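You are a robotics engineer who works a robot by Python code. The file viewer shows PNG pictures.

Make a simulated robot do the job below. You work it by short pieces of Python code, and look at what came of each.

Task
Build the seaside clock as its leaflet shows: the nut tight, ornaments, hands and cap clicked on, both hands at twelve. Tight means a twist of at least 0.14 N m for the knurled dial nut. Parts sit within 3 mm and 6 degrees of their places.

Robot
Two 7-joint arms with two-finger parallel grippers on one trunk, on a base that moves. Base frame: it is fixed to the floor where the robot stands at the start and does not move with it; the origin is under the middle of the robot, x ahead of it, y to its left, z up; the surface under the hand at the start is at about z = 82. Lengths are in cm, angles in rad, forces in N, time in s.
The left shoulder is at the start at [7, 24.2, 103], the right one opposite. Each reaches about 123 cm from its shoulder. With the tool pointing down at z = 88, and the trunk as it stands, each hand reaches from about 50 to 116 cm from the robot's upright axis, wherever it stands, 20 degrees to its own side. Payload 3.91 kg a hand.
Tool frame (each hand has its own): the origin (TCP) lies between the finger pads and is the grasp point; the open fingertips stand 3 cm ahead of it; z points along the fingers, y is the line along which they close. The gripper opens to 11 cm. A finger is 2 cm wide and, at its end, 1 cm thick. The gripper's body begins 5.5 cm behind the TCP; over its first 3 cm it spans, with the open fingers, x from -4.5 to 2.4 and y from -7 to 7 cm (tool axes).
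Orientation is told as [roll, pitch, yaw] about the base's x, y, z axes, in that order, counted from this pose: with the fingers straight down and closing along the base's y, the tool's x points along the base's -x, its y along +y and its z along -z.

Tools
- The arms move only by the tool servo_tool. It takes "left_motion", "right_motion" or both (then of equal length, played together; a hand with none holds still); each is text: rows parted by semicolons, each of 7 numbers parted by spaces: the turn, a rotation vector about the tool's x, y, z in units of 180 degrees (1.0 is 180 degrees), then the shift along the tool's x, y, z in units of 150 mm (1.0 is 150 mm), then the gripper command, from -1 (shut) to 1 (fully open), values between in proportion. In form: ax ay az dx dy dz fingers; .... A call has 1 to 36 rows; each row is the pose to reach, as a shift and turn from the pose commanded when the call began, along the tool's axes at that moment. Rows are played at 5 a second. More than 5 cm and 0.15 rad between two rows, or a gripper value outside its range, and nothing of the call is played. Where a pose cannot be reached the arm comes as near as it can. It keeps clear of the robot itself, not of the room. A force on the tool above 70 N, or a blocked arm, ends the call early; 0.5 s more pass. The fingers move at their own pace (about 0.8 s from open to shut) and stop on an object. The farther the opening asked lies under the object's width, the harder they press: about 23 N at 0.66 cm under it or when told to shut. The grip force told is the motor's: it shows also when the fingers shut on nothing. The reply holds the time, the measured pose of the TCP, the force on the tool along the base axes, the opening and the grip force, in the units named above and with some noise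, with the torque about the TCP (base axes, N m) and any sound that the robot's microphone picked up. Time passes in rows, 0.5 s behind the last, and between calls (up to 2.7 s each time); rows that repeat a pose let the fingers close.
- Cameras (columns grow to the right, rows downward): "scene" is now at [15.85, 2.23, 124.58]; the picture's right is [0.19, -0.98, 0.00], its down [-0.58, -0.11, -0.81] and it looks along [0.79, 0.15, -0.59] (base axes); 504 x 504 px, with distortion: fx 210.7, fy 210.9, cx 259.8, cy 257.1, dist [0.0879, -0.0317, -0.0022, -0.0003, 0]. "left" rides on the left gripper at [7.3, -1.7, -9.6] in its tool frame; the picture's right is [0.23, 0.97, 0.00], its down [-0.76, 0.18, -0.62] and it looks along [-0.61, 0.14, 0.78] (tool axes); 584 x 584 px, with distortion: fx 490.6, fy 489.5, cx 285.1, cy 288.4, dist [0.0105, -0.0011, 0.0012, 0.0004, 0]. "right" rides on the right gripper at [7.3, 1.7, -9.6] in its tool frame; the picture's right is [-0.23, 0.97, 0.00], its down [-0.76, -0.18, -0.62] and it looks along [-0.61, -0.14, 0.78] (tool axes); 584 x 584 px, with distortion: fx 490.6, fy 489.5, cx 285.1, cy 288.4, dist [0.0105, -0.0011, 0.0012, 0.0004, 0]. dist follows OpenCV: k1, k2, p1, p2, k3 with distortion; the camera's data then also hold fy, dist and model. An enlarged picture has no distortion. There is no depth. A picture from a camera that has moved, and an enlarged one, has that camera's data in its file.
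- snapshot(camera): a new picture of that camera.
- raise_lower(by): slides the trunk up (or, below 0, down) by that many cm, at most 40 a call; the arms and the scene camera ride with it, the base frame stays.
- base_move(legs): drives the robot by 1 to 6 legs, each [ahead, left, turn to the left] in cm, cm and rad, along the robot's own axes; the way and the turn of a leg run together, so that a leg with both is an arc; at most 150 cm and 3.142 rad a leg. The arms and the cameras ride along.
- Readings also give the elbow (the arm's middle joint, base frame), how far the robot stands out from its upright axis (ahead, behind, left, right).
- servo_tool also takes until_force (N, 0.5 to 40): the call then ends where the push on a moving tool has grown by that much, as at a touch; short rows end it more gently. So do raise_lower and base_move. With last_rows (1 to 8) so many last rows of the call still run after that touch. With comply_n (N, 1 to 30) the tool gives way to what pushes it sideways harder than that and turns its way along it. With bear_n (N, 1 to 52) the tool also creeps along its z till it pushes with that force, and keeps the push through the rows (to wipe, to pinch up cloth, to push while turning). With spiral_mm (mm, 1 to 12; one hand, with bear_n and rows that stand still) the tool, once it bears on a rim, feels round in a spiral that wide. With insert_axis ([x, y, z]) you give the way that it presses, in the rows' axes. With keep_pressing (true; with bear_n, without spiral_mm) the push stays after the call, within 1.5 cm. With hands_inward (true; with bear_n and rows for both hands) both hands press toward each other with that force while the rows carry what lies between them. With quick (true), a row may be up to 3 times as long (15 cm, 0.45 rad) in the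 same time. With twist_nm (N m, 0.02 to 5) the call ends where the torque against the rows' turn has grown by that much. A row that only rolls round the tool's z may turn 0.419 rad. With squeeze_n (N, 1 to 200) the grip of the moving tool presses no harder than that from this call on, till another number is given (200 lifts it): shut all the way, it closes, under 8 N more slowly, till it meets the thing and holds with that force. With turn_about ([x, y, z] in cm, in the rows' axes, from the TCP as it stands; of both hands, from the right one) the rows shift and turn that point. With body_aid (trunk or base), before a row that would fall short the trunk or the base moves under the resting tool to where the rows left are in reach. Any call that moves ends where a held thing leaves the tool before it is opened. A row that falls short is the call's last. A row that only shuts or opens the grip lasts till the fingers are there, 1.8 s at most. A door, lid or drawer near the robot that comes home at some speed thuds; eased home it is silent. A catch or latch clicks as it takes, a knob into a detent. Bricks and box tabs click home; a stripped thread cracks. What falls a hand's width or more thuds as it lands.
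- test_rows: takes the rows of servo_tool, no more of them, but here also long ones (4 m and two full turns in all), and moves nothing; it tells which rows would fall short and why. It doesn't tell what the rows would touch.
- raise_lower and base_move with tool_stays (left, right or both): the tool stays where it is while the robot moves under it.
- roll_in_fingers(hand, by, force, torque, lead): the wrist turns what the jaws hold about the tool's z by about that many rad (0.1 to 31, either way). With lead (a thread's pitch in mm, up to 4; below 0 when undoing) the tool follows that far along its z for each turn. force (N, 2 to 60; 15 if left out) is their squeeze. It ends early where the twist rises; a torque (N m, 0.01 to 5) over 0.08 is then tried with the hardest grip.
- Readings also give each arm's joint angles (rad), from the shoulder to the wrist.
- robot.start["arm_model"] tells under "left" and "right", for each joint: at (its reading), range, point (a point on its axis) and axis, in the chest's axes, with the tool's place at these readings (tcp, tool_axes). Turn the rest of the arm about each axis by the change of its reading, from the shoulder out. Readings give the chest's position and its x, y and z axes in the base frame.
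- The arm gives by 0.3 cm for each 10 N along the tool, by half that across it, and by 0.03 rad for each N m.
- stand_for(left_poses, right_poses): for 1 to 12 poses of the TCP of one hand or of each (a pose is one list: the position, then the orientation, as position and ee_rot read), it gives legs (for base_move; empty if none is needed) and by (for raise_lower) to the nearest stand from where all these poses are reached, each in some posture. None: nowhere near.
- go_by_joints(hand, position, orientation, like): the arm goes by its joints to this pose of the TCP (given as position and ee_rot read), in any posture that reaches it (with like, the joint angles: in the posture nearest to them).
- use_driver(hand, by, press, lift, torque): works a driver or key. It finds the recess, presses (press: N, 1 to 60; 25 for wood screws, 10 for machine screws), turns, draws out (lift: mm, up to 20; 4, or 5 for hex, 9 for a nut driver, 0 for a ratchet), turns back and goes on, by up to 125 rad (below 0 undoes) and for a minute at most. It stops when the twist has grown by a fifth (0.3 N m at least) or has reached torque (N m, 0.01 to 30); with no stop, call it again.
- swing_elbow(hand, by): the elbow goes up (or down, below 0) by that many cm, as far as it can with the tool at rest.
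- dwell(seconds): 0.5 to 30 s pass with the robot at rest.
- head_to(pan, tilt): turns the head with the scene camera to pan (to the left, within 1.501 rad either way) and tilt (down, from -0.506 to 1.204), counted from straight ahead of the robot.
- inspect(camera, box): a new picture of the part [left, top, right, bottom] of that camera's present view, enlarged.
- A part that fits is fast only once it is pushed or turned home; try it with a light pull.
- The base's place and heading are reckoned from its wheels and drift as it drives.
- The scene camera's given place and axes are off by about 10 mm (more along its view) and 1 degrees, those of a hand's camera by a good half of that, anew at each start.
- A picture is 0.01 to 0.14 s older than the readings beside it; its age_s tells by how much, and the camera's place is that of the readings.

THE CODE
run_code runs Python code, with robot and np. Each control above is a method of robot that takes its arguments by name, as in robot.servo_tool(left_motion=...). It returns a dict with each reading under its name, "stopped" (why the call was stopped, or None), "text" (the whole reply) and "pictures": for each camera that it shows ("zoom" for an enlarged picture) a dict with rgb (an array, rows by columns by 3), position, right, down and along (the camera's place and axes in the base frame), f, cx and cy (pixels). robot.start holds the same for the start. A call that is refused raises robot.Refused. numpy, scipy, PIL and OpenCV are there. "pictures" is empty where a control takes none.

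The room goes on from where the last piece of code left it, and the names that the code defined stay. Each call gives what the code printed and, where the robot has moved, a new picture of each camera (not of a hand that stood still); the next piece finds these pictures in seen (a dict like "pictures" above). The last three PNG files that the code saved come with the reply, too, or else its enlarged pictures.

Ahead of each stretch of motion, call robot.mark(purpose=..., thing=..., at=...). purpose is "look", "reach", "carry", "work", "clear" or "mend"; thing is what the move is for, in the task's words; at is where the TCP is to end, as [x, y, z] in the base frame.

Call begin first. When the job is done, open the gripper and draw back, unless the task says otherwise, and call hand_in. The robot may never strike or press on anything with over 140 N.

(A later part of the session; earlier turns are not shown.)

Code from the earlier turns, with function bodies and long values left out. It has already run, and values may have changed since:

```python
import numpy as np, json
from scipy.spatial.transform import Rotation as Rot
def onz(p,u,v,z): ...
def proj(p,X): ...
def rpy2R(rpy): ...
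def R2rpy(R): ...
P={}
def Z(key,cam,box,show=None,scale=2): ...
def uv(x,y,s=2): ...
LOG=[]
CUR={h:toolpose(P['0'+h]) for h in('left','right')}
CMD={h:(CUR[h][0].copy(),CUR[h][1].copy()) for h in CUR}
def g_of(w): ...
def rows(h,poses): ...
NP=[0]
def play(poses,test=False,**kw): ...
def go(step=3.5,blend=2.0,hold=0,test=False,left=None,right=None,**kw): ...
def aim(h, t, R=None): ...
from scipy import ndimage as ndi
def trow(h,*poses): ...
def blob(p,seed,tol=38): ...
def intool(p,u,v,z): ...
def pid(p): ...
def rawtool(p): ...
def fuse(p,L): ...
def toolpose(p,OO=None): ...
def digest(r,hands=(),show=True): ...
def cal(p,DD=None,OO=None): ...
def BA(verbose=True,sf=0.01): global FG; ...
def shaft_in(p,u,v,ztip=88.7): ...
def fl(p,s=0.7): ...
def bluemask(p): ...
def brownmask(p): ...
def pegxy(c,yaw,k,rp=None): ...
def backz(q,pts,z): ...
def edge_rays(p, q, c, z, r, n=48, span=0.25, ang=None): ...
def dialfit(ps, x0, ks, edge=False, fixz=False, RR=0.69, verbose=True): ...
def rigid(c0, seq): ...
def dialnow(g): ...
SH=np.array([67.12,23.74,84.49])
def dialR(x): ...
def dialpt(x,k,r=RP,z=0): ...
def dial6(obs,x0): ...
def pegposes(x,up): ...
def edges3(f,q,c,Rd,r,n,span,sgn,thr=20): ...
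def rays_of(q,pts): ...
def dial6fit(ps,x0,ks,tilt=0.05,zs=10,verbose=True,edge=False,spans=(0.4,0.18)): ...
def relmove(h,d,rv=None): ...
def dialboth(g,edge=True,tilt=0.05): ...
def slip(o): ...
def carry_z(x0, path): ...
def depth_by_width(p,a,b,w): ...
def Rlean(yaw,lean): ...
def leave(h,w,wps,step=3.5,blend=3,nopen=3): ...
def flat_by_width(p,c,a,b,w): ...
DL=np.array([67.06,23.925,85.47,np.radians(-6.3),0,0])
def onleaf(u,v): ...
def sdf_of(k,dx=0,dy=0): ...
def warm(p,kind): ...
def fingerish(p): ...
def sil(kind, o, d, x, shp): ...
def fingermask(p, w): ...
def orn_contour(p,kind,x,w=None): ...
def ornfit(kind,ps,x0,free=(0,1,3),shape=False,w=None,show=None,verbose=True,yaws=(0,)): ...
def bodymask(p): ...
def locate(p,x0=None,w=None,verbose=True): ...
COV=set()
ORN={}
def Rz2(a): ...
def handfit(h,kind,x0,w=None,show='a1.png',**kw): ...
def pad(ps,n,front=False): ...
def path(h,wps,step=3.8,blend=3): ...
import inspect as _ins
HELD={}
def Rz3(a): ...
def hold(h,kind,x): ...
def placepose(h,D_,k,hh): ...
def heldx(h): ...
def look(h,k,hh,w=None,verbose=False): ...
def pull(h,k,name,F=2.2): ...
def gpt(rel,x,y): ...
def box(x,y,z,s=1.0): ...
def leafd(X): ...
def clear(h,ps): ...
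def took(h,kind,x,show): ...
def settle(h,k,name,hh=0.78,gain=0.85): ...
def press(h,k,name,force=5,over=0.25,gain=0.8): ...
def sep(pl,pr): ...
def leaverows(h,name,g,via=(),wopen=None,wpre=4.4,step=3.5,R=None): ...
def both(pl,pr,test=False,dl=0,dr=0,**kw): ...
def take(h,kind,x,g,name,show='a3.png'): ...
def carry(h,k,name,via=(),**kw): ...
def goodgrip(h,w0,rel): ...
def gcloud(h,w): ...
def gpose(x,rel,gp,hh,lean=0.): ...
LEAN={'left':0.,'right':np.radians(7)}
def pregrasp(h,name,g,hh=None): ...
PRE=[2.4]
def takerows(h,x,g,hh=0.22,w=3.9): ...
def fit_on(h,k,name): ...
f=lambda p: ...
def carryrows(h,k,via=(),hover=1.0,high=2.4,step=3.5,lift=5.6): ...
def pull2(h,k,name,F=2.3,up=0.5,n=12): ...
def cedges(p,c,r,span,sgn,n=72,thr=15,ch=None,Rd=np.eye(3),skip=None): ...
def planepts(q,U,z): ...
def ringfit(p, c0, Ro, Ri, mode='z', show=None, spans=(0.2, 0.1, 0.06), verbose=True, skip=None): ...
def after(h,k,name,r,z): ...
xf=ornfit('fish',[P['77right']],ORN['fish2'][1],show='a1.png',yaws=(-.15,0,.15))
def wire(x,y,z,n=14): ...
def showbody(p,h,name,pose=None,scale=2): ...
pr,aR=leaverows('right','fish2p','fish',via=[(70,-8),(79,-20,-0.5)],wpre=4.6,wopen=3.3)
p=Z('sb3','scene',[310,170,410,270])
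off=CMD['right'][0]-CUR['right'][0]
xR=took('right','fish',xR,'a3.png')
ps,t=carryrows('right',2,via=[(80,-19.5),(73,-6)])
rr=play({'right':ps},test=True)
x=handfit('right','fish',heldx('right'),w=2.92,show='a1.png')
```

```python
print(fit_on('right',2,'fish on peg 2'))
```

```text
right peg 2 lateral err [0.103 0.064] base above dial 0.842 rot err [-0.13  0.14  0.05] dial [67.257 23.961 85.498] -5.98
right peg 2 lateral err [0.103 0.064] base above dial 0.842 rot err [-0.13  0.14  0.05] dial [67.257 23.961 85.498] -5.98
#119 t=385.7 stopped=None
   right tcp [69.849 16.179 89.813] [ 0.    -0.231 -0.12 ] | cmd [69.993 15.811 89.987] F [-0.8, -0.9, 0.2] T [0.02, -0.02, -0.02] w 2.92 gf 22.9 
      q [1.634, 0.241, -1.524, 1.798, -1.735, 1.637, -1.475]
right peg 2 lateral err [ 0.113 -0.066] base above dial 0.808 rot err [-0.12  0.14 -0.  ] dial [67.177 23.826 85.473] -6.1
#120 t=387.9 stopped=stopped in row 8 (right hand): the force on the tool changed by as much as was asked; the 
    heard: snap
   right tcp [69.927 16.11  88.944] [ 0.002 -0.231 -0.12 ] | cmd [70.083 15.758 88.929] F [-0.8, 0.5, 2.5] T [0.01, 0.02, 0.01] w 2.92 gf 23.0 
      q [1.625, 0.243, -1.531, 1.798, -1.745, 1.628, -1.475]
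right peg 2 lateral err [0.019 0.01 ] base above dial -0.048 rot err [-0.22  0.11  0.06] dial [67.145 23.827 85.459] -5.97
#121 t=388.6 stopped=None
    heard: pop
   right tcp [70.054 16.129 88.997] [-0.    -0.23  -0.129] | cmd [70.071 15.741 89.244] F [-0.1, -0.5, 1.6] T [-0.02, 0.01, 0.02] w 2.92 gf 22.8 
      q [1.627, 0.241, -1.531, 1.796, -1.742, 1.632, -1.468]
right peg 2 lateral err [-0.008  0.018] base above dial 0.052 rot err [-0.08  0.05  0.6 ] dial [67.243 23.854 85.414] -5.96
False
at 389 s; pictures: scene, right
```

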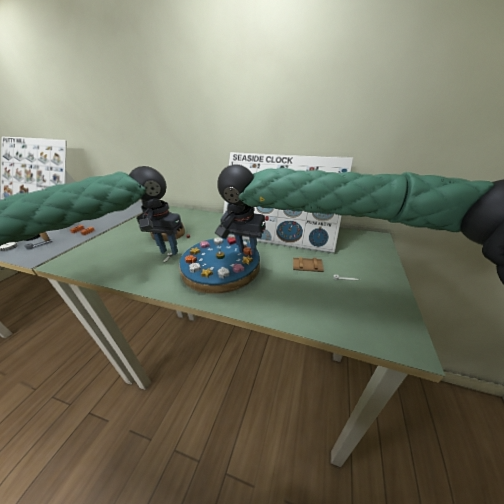

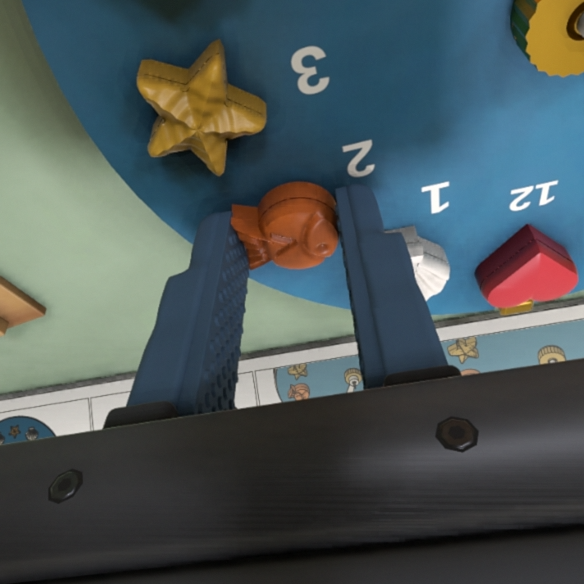

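```python
h='right'
robot.mark(purpose='mend',thing='fish: lift clear of peg 2',at=[float(v) for v in CUR[h][0]+[0,0,0.7]])
r=go(step=0.4,right=[(CMD[h][0]+[0,0,0.68],None,0)])
x=handfit('right','fish',heldx('right'),w=2.92,show='a1.png');print(x-heldx('right'))
e,R=look(h,2,-0.05);c=CMD[h][0]
exy=(e[:2]-[0.019,0.01])*0.8
print(exy,e)
robot.mark(purpose='work',thing='fish on peg 2',at=[float(v) for v in CUR[h][0]+e])
ps=path(h,[(c+[exy[0],exy[1],-0.08],None,0),(c+[exy[0],exy[1],e[2]-0.28],None,0)],step=0.22,blend=0.1)
off=CMD[h][0]-CUR[h][0]
r=play({h:pad(ps,len(ps)+3)},until_force=12)
if r['stopped']: CMD[h]=(CUR[h][0]+off,CMD[h][1])
look(h,2,0)
```

```text
#122 t=389.3 stopped=None
   right tcp [70.12  16.117 89.858] [-0.    -0.23  -0.128] | cmd [70.071 15.741 89.924] F [0.3, -0.6, -0.5] T [0.0, 0.0, -0.06] w 2.92 gf 23.2 
      q [1.635, 0.241, -1.524, 1.792, -1.733, 1.639, -1.471]
fish [70.707 16.007 86.33 ] yaw -1.7 shape [0.112 0.986 0.752] med 0.0398 n 390
[-0.116  0.04   0.     0.084]
right peg 2 lateral err [-0.057  0.019] base above dial 0.877 rot err [-0.09  0.07  0.88] dial [67.217 23.827 85.447] -5.64
[-0.06   0.008] [-0.057  0.019 -0.927]
#123 t=391.9 stopped=None
    heard: snap
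   right tcp [69.979 16.116 89.004] [ 0.001 -0.234 -0.129] | cmd [70.01  15.749 88.717] F [0.1, -1.6, 8.7] T [-0.04, -0.05, -0.04] w 2.92 gf 22.8 
      q [1.627, 0.241, -1.532, 1.796, -1.745, 1.632, -1.466]
right peg 2 lateral err [ 0.021 -0.009] base above dial -0.05 rot err [-0.09  0.21  0.76] dial [67.18  23.807 85.521] -5.81
at 392 s; pictures: scene, a1.png
```

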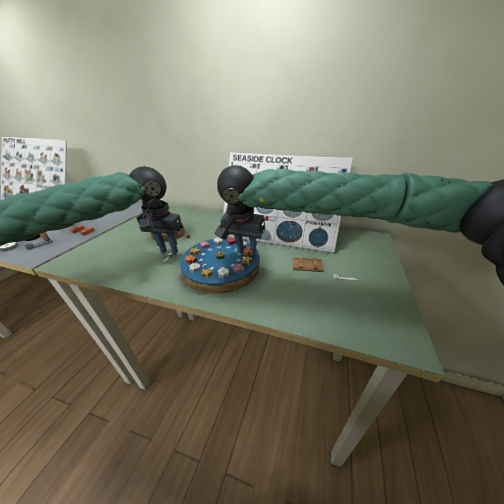

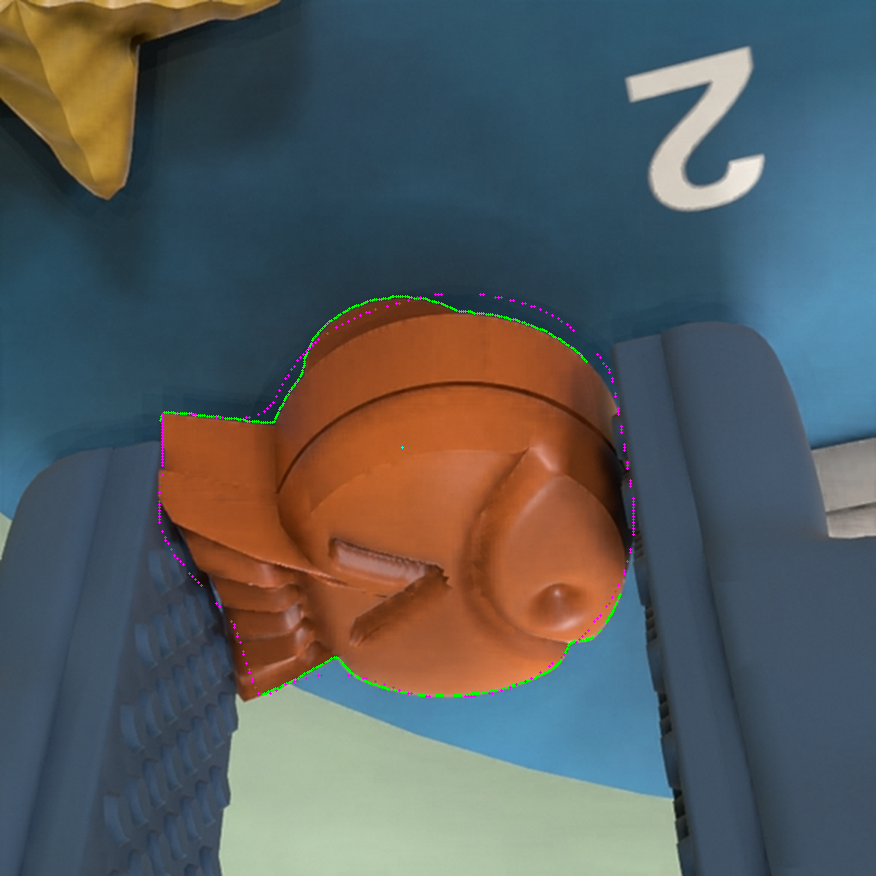

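```python
COV.add(2)
p=Z('s_mh','scene',[285,240,370,325],show='a1.png')
p=Z('l_hh2','left',[190,50,400,260],show='a2.png')
q=cal(p);print(proj(q,np.array([69.63,42.52,82.76])))
c,Ro,Ri=ringfit(p,np.array([69.63,42.52,82.76]),0.7,0.293,show='a3.png')
print(ringfit(p,c,0.702,0.2935,mode='r'))
```

```text
[[296.156 433.954]]
ring [69.619 42.451 82.76 ] Ro 0.6976 Ri 0.2922 n 57 61 med 0.0019
ring [69.663 42.465 82.678] Ro 0.702 Ri 0.2935 n 57 61 med 0.0021
(array([69.663, 42.465, 82.678]), 0.702, 0.2935)
at 392 s; pictures: a1.png, a2.png, a3.png
```

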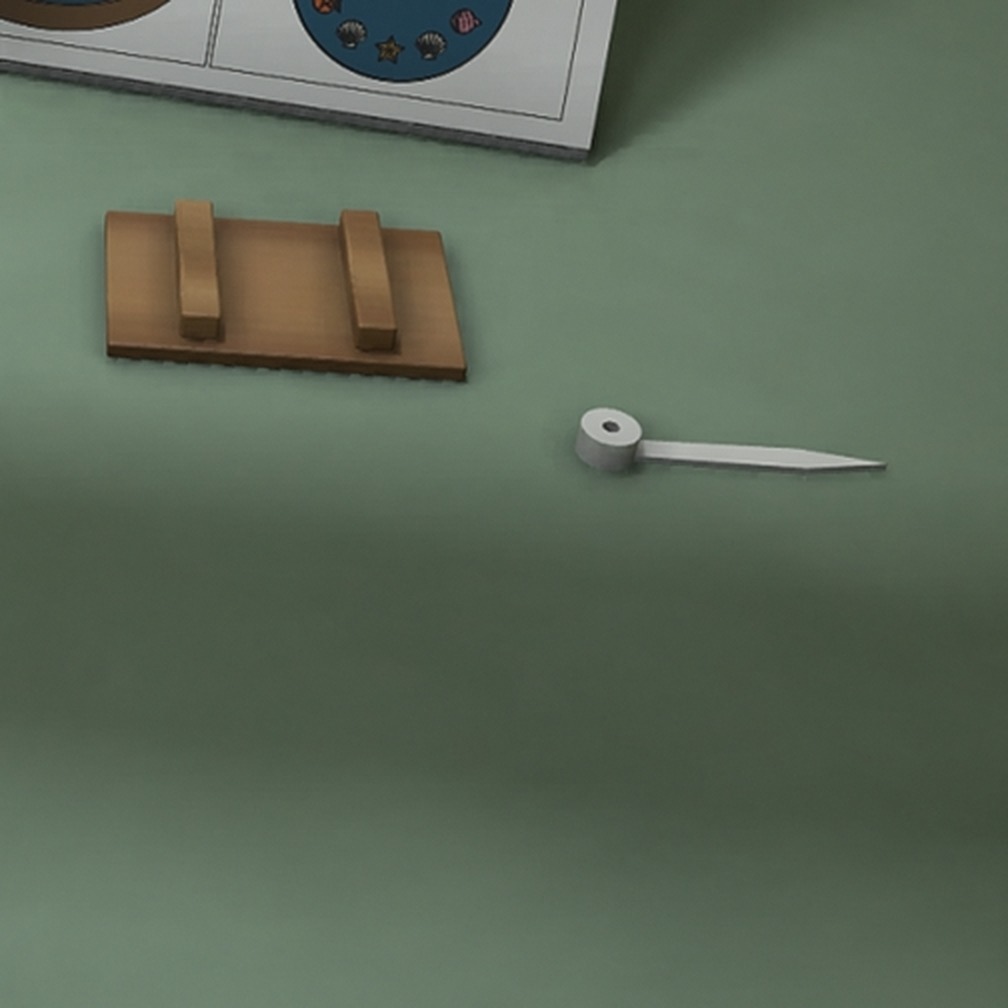

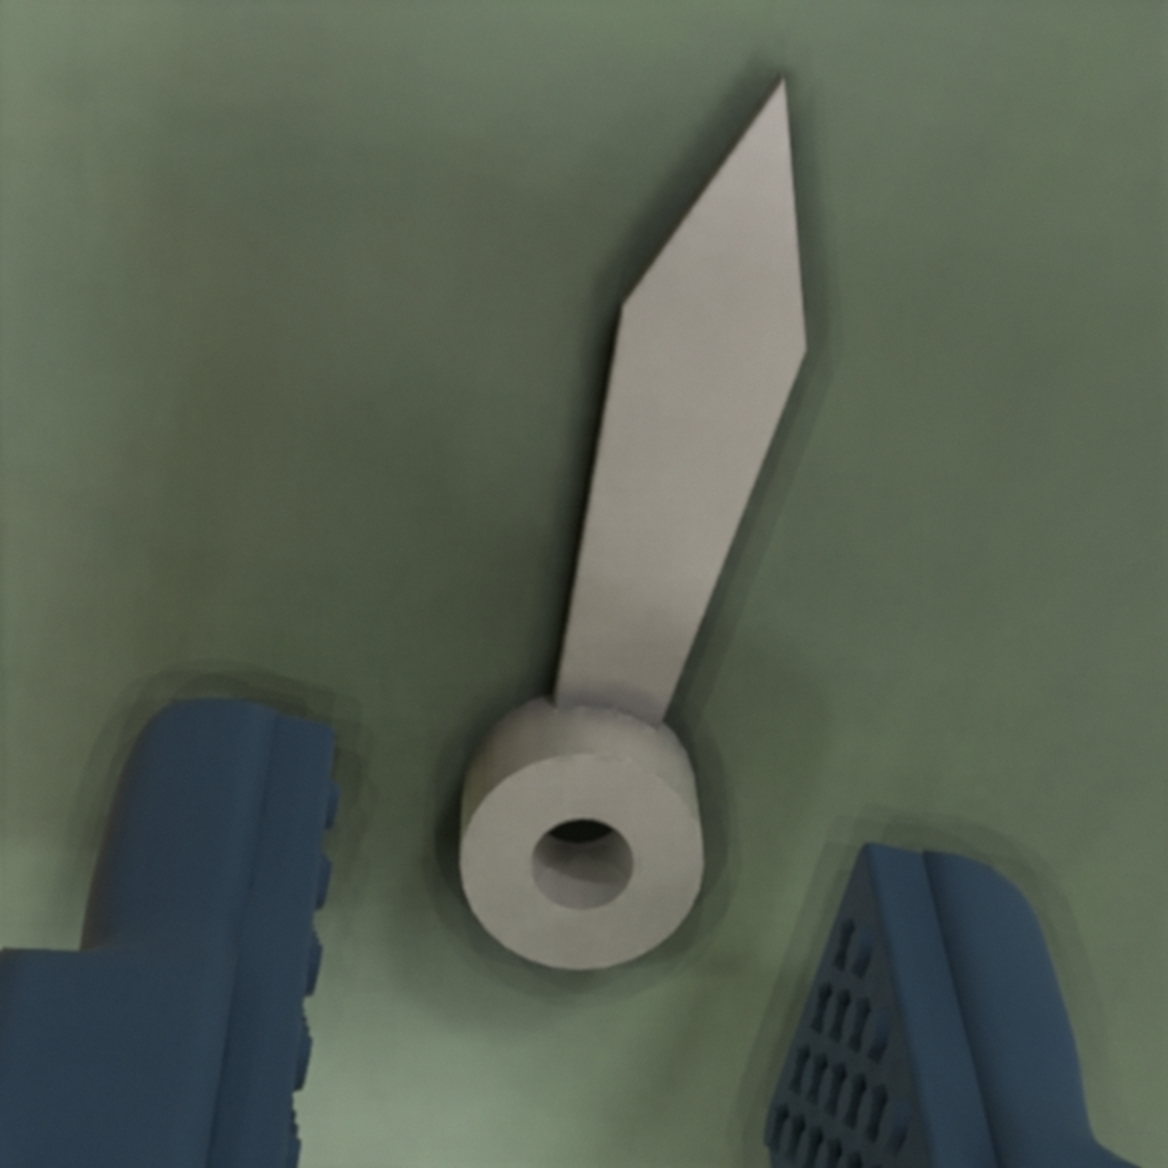

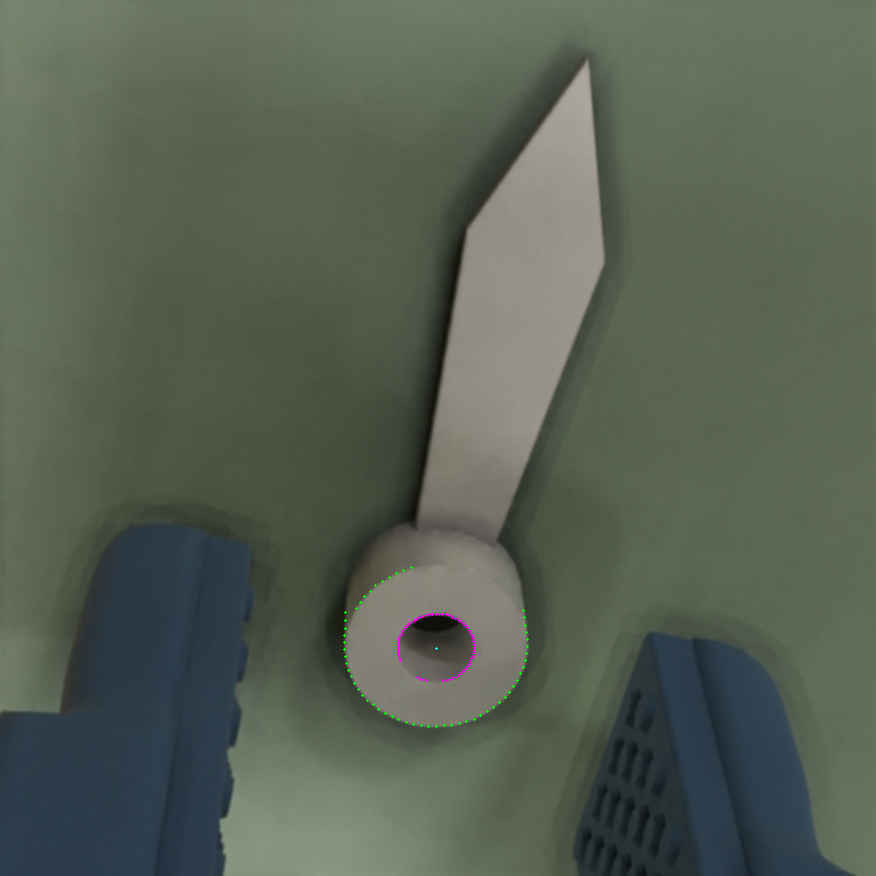

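```python
def bladeyaw(p,c,zb,yaw0,ss,hw=0.8,verbose=True):
    q=cal(p);f=fl(p,0.8)[...,0];yaw=yaw0
    for it in range(3):
        u=np.array([np.cos(yaw),np.sin(yaw),0]);v=np.array([-u[1],u[0],0]);ll=np.linspace(-hw,hw,161);M=[]
        for s in ss:
            U=proj(q,np.r_[c[:2],zb]+s*u+np.outer(ll,v))
            if U.min()<2 or U.max()>f.shape[0]-3: continue
            g=ndi.map_coordinates(f,[U[:,1],U[:,0]],order=1);d=np.gradient(g)
            i=np.argmax(d[:80]);j=80+np.argmin(d[80:])
            if d[i]>1.0 and d[j]<-1.0: M.append((s,(ll[i]+ll[j])/2,ll[j]-ll[i]))
        M=np.array(M);yaw+=np.median(np.arctan2(M[:,1],M[:,0]))
    if verbose: print('blade yaw',np.degrees(yaw).round(2),'n',len(M),'offs',M[::max(1,len(M)//5),1].round(3),'w',M[::max(1,len(M)//5),2].round(2))
    return yaw
yh=bladeyaw(p,c,82.15,np.pi,np.linspace(1.1,3.7,14))
xH=np.array([69.635,42.455,82,yh-np.pi])
q=cal(P['s_mh']);m1=onz(q,*uv(611,427),82.76);m2=onz(q,*uv(886,464),82.15);print(m1,m2,np.degrees(np.arctan2(*(m2-m1)[1::-1])),np.linalg.norm((m2-m1)[:2]))
print('rest corner',onz(q,*uv(466,380),82.0),onz(q,*uv(441,232),82.3),'leaflet corner',onz(q,*uv(590,162),82.0))
q=cal(P['55right']);print('tip from hand cam',onz(q,51,356,82.15),onz(cal(P['71right']),542,211,82.15))
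```

```text
blade yaw 180.7 n 14 offs [ 0.     0.005 -0.    -0.    -0.    -0.     0.   ] w [0.7  0.77 0.84 0.9  0.96 0.86 0.54]
[ 67.301 -10.485  82.76 ] [ 67.767 -17.022  82.15 ] -85.92623112422062 6.553254627132839
rest corner [69.545 -7.331 82.   ] [75.585 -6.979 82.3  ] leaflet corner [ 80.237 -11.384  82.   ]
tip from hand cam [ 67.662 -16.896  82.15 ] [ 67.716 -17.065  82.15 ]
at 392 s; pictures: none, as the robot has not moved
```

```python
LEAN['right']=0.;PRE[0]=1.15
ORN['minute']=('hand',np.array([67.28,-10.46,82,np.radians(-86.3)]))
c0,R0=CMD['right'];CMD['right']=(c0+[0,0,0.2],R0);cur=CUR['right']
pr,aR=leaverows('right','minute','hub',wopen=3.65,wpre=2.8)
CMD['right']=(c0,R0);pr=[(c0+[0,0,0.2],R0,0)]+pr
pl,tL=takerows('left',xH,'hub',hh=0.2,w=2.3);pl=pl+pl[-1:]
both(pl,pr,test=True);print(clear('right',pr).min(),len(pl),len(pr))
robot.mark(purpose='reach',thing='hour hand (right hand goes for the minute hand)',at=[float(v) for v in tL])
r=both(pl,pr)
p=Z('l_hh3','left',[190,60,400,270]);c,Ro,Ri=ringfit(p,np.r_[xH[:2],82.76],0.7,0.293,show='a1.png');c2=ringfit(p,c,0.700,0.293,mode='r')[0];yh=bladeyaw(p,c,82.15,np.pi,np.linspace(1.1,3.7,14))
p=Z('r_mh1','right',[190,150,400,360],show='a2.png')
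```

```text
right rows 18 leaflet 9.6 yaw -78.8 tips (r,z over dial): [(8.7, 0.4), (8.7, 0.4), (8.7, 1.2), (8.9, 2.7), (10.6, 2.8), (12.7, 2.6), (14.9, 2.3), (17.1, 2.1)]
left take hub shift [-0.29  0.06 -0.82] turn 0.1
sep [12.9 12.9 12.9 12.9 13.2 14.8 16.9 18.8 19.9 21.2 22.8 24.5 26.5 28.7
 31.1 33.7 36.  36.3 36.3]
every row is in reach
9.6 5 19
#124 t=396.2 stopped=None
   left tcp [69.593 42.547 85.325] [-0.012 -0.329  0.075] | cmd [69.527 42.138 85.354] F [1.1, -0.5, 0.2] T [0.01, -0.02, -0.02] w 1.31 gf 22.7 
      q [1.415, 1.204, -1.344, 1.958, 1.539, -1.663, 0.757]
   right tcp [ 67.283 -10.432  85.999] [-0.024 -0.333 -1.432] | cmd [ 67.311 -10.827  86.063] F [0.3, -0.1, 0.8] T [0.04, 0.01, -0.02] w 2.85 gf 0.1 
      q [1.506, 0.726, -1.443, 2.033, -1.578, 1.67, -0.337]
ring [69.62 42.44 82.76] Ro 0.7007 Ri 0.2075 n 20 20 med 0.0053
ring [69.894 42.499 82.265] Ro 0.7 Ri 0.293 n 20 14 med 0.0057
blade yaw 176.18 n 14 offs [-0.055 -0.04  -0.02  -0.     0.005  0.025  0.04 ] w [0.77 0.82 0.88 0.94 0.95 0.65 0.34]
at 396 s; pictures: scene, right, left, a1.png, a2.png
```

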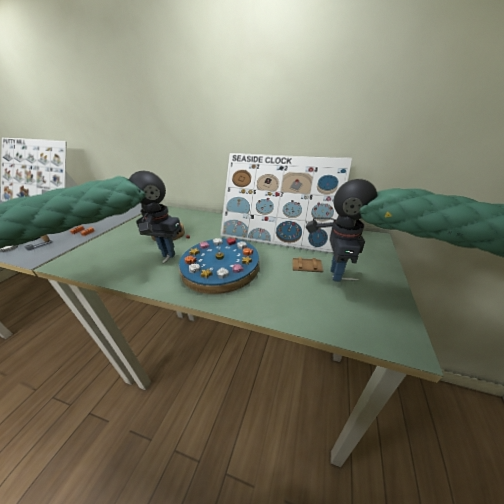

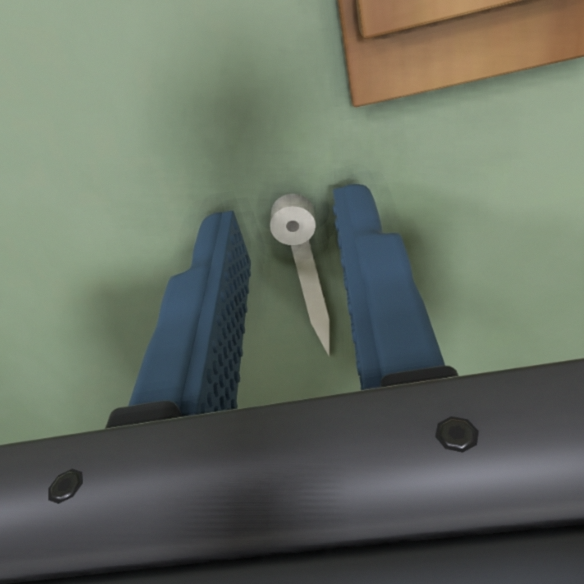

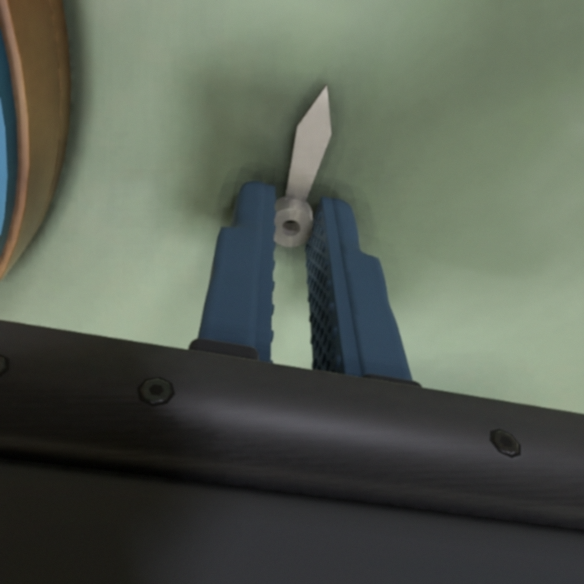

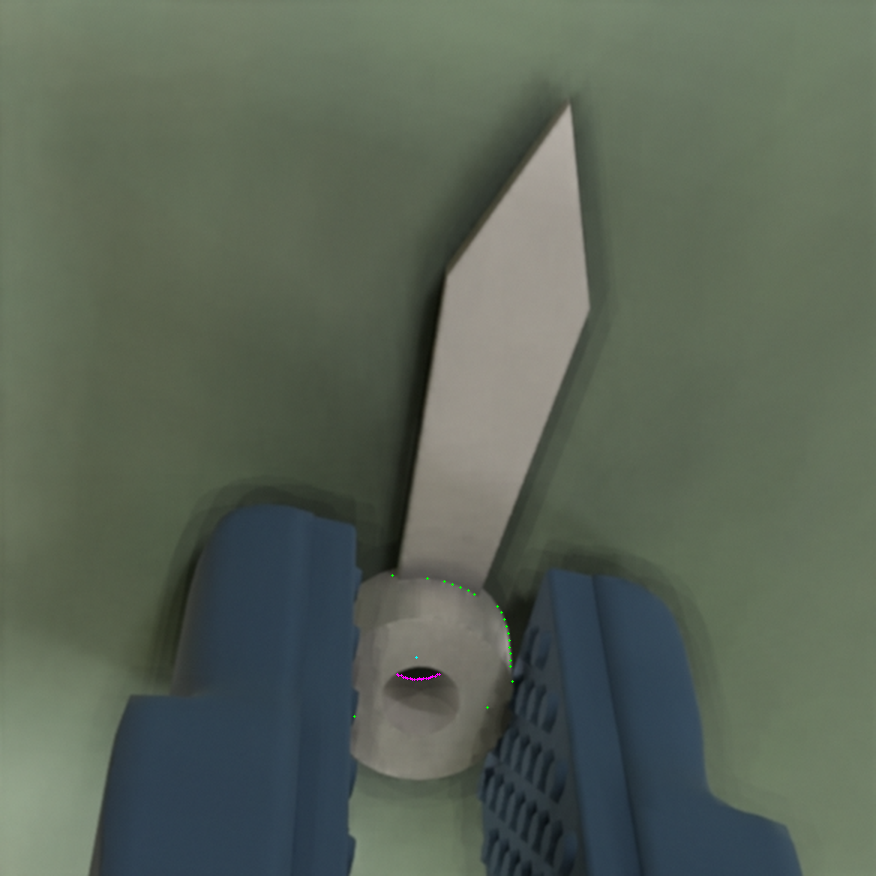

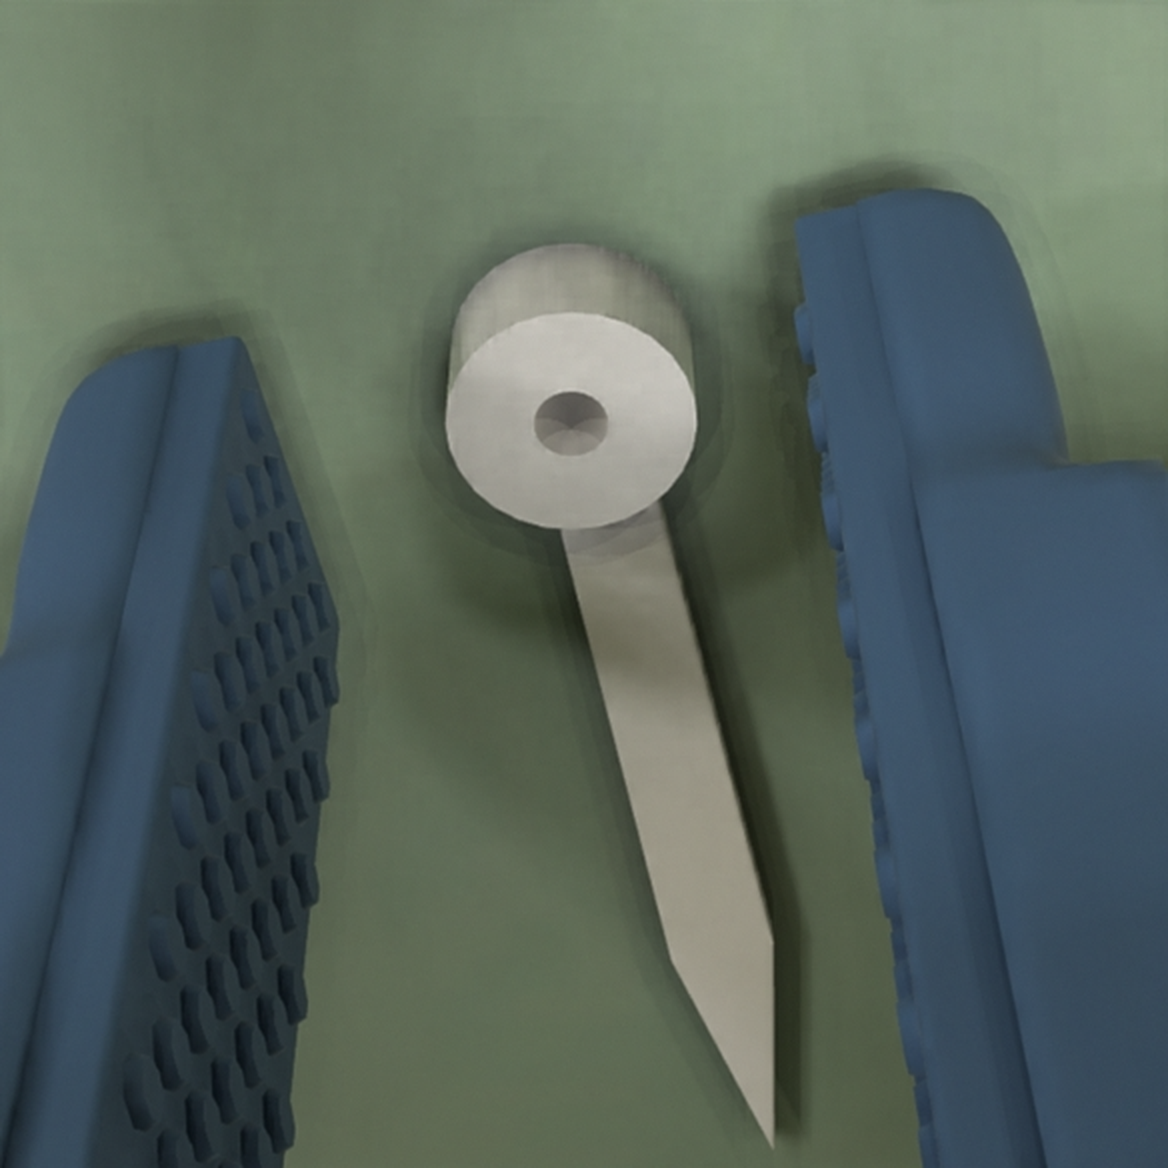

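```python
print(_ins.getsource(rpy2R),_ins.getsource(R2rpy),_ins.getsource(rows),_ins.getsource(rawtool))
R0=np.diag([-1.,1,-1])
for h in('left','right'):
    k='%d%s'%(NP[0],h);fuse(P[k],LOG[-1]);CUR[h]=toolpose(P[k]);print(h,CUR[h][0],R2rpy(CUR[h][1]),LOG[-1][h+'_ee_rot'],R2rpy(CMD[h][1]))
import types,builtins
used=set()
for n_,g_ in list(globals().items()):
    if isinstance(g_,types.FunctionType) and g_.__globals__ is globals():
        def walk(co):
            import dis
            for i in dis.get_instructions(co):
                if i.opname=='LOAD_GLOBAL': used.add(i.argval)
            for c_ in co.co_consts:
                if isinstance(c_,types.CodeType): walk(c_)
        walk(g_.__code__)
print(sorted(u for u in used if not hasattr(builtins,u) and not isinstance(globals().get(u),(types.FunctionType,types.ModuleType))))
```

```text
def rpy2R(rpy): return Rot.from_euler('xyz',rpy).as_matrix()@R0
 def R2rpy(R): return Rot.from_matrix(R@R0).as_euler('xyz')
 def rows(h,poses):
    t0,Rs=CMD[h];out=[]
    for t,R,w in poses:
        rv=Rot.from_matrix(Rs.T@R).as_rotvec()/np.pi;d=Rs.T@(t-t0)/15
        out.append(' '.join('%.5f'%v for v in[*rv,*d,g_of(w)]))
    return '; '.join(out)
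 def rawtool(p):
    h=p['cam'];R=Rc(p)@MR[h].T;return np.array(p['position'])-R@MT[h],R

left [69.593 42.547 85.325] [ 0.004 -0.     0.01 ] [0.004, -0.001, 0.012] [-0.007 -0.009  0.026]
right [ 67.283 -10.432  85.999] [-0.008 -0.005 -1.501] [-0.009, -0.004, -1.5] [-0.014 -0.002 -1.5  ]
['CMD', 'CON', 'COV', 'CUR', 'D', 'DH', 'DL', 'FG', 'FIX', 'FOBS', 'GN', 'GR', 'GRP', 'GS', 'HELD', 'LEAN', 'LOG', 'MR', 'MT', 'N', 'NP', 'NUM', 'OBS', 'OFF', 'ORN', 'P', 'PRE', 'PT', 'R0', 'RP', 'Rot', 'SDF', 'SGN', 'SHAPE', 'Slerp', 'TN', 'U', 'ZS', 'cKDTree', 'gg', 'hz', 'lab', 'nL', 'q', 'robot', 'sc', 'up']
at 396 s; pictures: none, as the robot has not moved
```

```python
_ced=cedges
def cedges(p,c,r,span,sgn,n=72,thr=5,**kw): return _ced(p,c,r,span,sgn,n=n,thr=thr,**kw)
p=P['l_hh3'];q=cal(p);fm=ndi.binary_dilation(fingermask(p,1.31),iterations=2)
c=onz(q,421/1.5,699/1.5,82.76)
c,Ro,Ri=ringfit(p,c,0.7,0.293,show='a1.png',spans=(0.07,0.05));c2=ringfit(p,c,0.700,0.293,mode='r',spans=(0.05,))[0];yh=bladeyaw(p,c,82.15,np.pi,np.linspace(1.1,3.7,14))
tip=onz(q,569.5/1.5,102/1.5,82.15);print('tip',tip,np.linalg.norm((tip-c)[:2]))
p=P['r_mh1'];q=cal(p)
for H in(0.72,0.76,0.8):
    cm,Ro,Ri=ringfit(p,onz(q,*uv(571,422),82+H),0.7,0.2,show='a2.png',spans=(0.08,0.05))
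    print(H,np.linalg.norm(planepts(q,np.array([uv(*v) for v in[(570,243),(500,262),(640,262),(465,300)]]),82)-cm[:2],axis=1)-Ro)
cm,Ro,Ri=ringfit(p,onz(q,*uv(571,422),82.76),0.7,0.2,spans=(0.08,0.05))
ym=bladeyaw(p,cm,82.15,np.radians(-86),np.linspace(2,5.5,14));print(onz(q,*uv(774,1148),82.15))
```

```text
ring [69.709 42.568 82.76 ] Ro 0.7035 Ri 0.2962 n 34 54 med 0.0026
ring [69.653 42.552 82.853] Ro 0.7 Ri 0.293 n 34 54 med 0.0028
blade yaw 181.17 n 14 offs [-0.    -0.    -0.     0.005 -0.    -0.     0.   ] w [0.72 0.78 0.84 0.91 0.98 0.9  0.58]
tip [65.466 42.482 82.15 ] 4.243919860746241
ring [ 67.332 -10.58   82.72 ] Ro 0.7017 Ri 0.2075 n 71 72 med 0.0012
0.72 [0.041 0.04  0.034 0.013]
ring [ 67.335 -10.556  82.76 ] Ro 0.6995 Ri 0.2068 n 71 72 med 0.0012
0.76 [0.018 0.022 0.015 0.003]
ring [ 67.339 -10.532  82.8  ] Ro 0.6974 Ri 0.2062 n 71 72 med 0.0012
0.8 [-0.004  0.004 -0.003 -0.007]
ring [ 67.335 -10.556  82.76 ] Ro 0.6995 Ri 0.2068 n 71 72 med 0.0012
blade yaw -86.0 n 14 offs [ 0.005  0.005 -0.005  0.     0.    -0.005 -0.005] w [0.65 0.67 0.67 0.68 0.7  0.69 0.49]
[ 67.799 -17.145  82.15 ]
at 396 s; pictures: a1.png, a2.png
```

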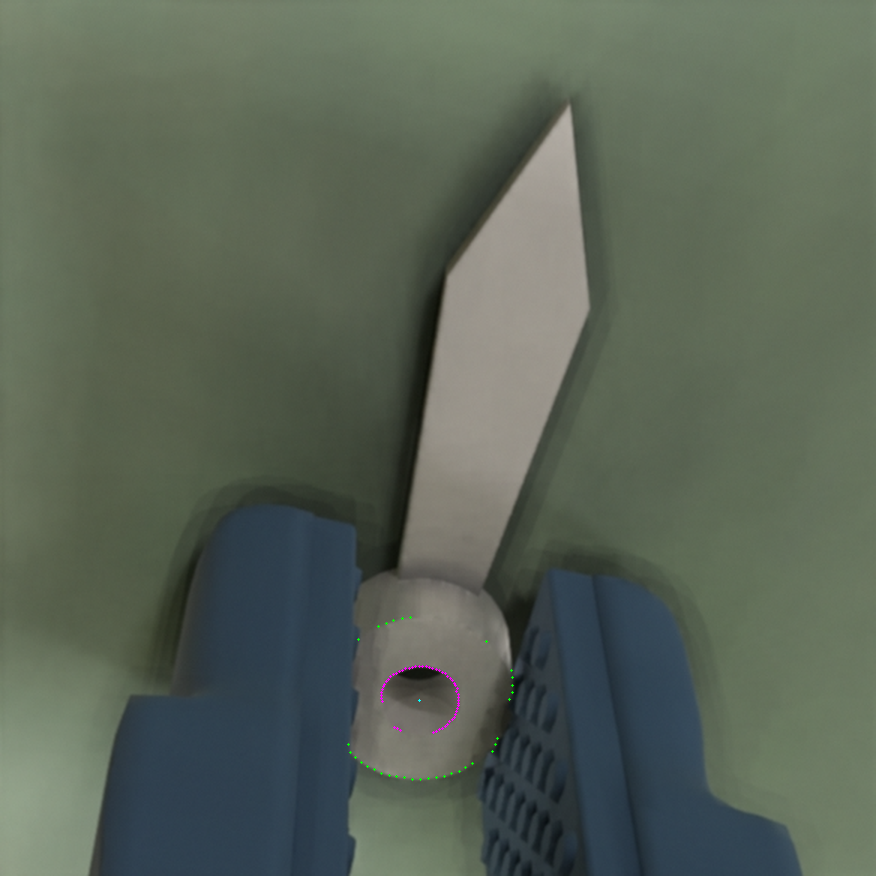

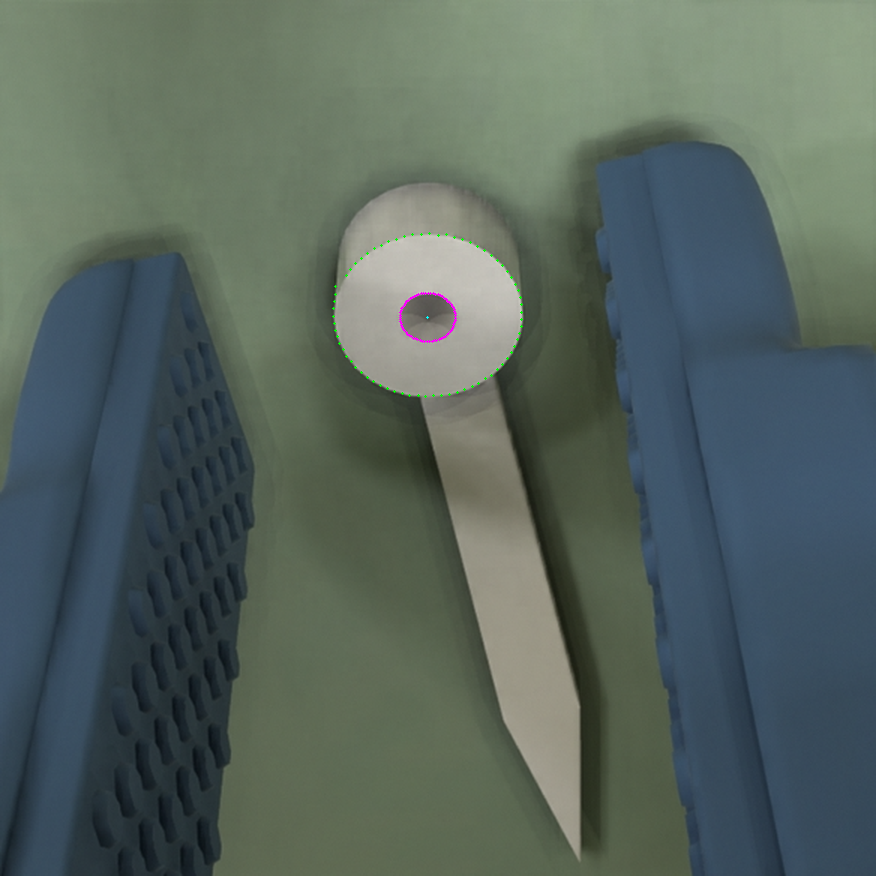

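```python
xM=np.r_[cm[:2],82,ym]
hold('left','hour',np.r_[c2[:2],c2[2]-0.78,yh])
DL[:3]=[67.13,23.85,85.48];DL[3]=np.radians(-5.9)
def centrepose(h,D_,hh,off=(0,0)):
    R=dialR(D_)@HELD[h]['Ro'].T;return D_[:3]+dialR(D_)@np.array([SH[0]+off[0],SH[1]+off[1],hh])-R@HELD[h]['p'],R
SH=np.zeros(2)
h='left';t,R=centrepose(h,DL,4.1,(-1.2,1.1));a,Ra=aim(h,t,R);c=CMD[h][0];Rs=CMD[h][1]
ang=np.radians(-187.07);Rmid=lambda u:Rz3(ang*u)@Rs
print(np.degrees(Rot.from_matrix(Ra@Rmid(1).T).as_rotvec()))
wp=[(c+[0,0,2.0],None,0),(c+[-0.5,-2,6.3],Rmid(.22),0),(np.r_[(c[:2]+a[:2])/2,a[2]+0.3],Rmid(.6),0),(a,Ra,0)]
ps=path(h,wp,step=3.7,blend=2.0)
for t_,R_,w_ in ps:
    b=t_-(a-t)+R_@HELD[h]['p'];tp=b+4.2*(R_@HELD[h]['Ro'])[:,0];print('(%.1f %.1f %.1f)'%(np.linalg.norm(b[:2]-DL[:2]),np.linalg.norm(tp[:2]-DL[:2]),b[2]-DL[2]),end=' ')
print(len(ps),clear(h,ps).min(),sep(ps,[(CMD['right'][0],CMD['right'][1],3.)]*len(ps)).min())
rr=play({h:ps},test=True);assert 'every row' in rr['text']
robot.mark(purpose='carry',thing='hour hand',at=[float(v) for v in t])
r=play({h:ps})
D_=locate(P['%dleft'%NP[0]],w=1.31)
p=Z('l_hh4','left',[190,60,400,270],show='a1.png')
```

```text
left holds hour [-0.06  -0.007  3.252] 180.6
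[-1.228 -1.034 -0.004]
(18.8 18.6 -2.5) (18.7 18.6 -1.2) (18.4 18.8 -0.5) (18.0 19.0 0.3) (17.6 19.1 1.1) (17.2 19.2 1.9) (16.8 19.3 2.6) (16.2 19.1 3.0) (15.5 18.7 3.2) (14.8 18.3 3.3) (14.0 17.8 3.5) (13.3 17.3 3.6) (12.6 16.7 3.8) (11.9 16.1 4.0) (11.2 15.4 4.1) (10.4 14.6 4.3) (9.7 13.7 4.4) (8.8 12.7 4.4) (7.9 11.6 4.3) (7.0 10.5 4.3) (6.2 9.3 4.3) (5.3 8.2 4.2) (4.4 7.0 4.2) (3.6 5.8 4.2) (2.8 4.7 4.2) (2.1 3.8 4.1) (1.7 3.4 4.1) (1.6 3.2 4.1) 28 16.1 18.7
left hand would fall short: row 26, 27, 28 (row 26: joint 3, 7 at its end (1 is at the shoulder); short by 0.2 cm and 0.995 rad; another posture of the arm reaches the last pose; with body_aid the robot looks for a place from which the rows are in reach)
Traceback (most recent call last):
  File "code153", line 16, in <module>
    rr=play({h:ps},test=True);assert 'every row' in rr['text']
                                     ^^^^^^^^^^^^^^^^^^^^^^^^^
AssertionError
at 396 s; pictures: scene
```

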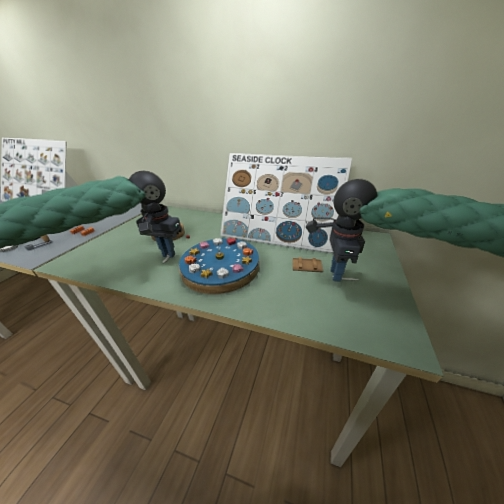

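```python
def rows(h,poses):
    t0,Rs=CMD[h];out=[];prev=np.zeros(3)
    for t,R,w in poses:
        rv=Rot.from_matrix(Rs.T@R).as_rotvec();n_=np.linalg.norm(rv)
        if n_>1:
            alt=rv*(1-2*np.pi/n_)
            if np.linalg.norm(alt-prev)<np.linalg.norm(rv-prev): rv=alt
        prev=rv;d=Rs.T@(t-t0)/15
        out.append(' '.join('%.5f'%v for v in[*(rv/np.pi),*d,g_of(w)]))
    return '; '.join(out)
for h in('left','right'): CMD[h]=(CUR[h][0].copy(),CUR[h][1].copy())
h='left';t,R=centrepose(h,DL,4.1,(-1.2,1.1));a,Ra=aim(h,t,R);c=CMD[h][0];Rs=CMD[h][1]
print(np.degrees(Rot.from_matrix(Ra@Rmid(1).T).as_rotvec()))
wp=[(c+[0,0,2.0],None,0),(c+[-0.5,-2,6.3],Rmid(.22),0),(np.r_[(c[:2]+a[:2])/2,a[2]+0.3],Rmid(.6),0),(a,Ra,0)]
ps=path(h,wp,step=3.7,blend=2.0)
print(rows(h,ps).split('; ')[-4:])
rr=play({h:ps},test=True)
```

```text
[ 0.    -0.    -0.003]
['0.00006 -0.00348 0.96821 0.22340 -1.06173 -0.50772 -1.00000', '0.00006 -0.00361 1.00584 0.23446 -1.11437 -0.50610 -1.00000', '0.00006 -0.00370 1.02953 0.24142 -1.14752 -0.50508 -1.00000', '0.00006 -0.00373 1.03929 0.24429 -1.16117 -0.50466 -1.00000']
every row is in reach
at 396 s; pictures: scene
```

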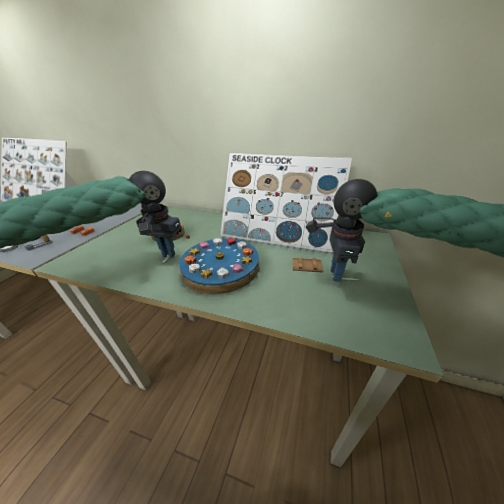

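```python
robot.mark(purpose='carry',thing='hour hand',at=[float(v) for v in t])
r=play({'left':ps})
D_=locate(P['%dleft'%NP[0]],w=1.31)
p=Z('l_hh4','left',[190,60,400,270],show='a1.png')
```

```text
#125 t=402.2 stopped=None
   left tcp [66.059 25.078 92.71 ] [0.001 0.    3.029] | cmd [66.109 25.065 92.832] F [-0.2, -0.4, 0.2] T [0.0, 0.0, 0.01] w 1.31 gf 23.2 
      q [1.473, 0.976, -1.264, 2.089, 1.627, -1.789, -2.142]
dial [67.081 23.802 85.475] yaw -5.8 tilt [0.001 0.003] med 0.0038 num 373 [(None, 71)]
at 402 s; pictures: scene, left, a1.png
```

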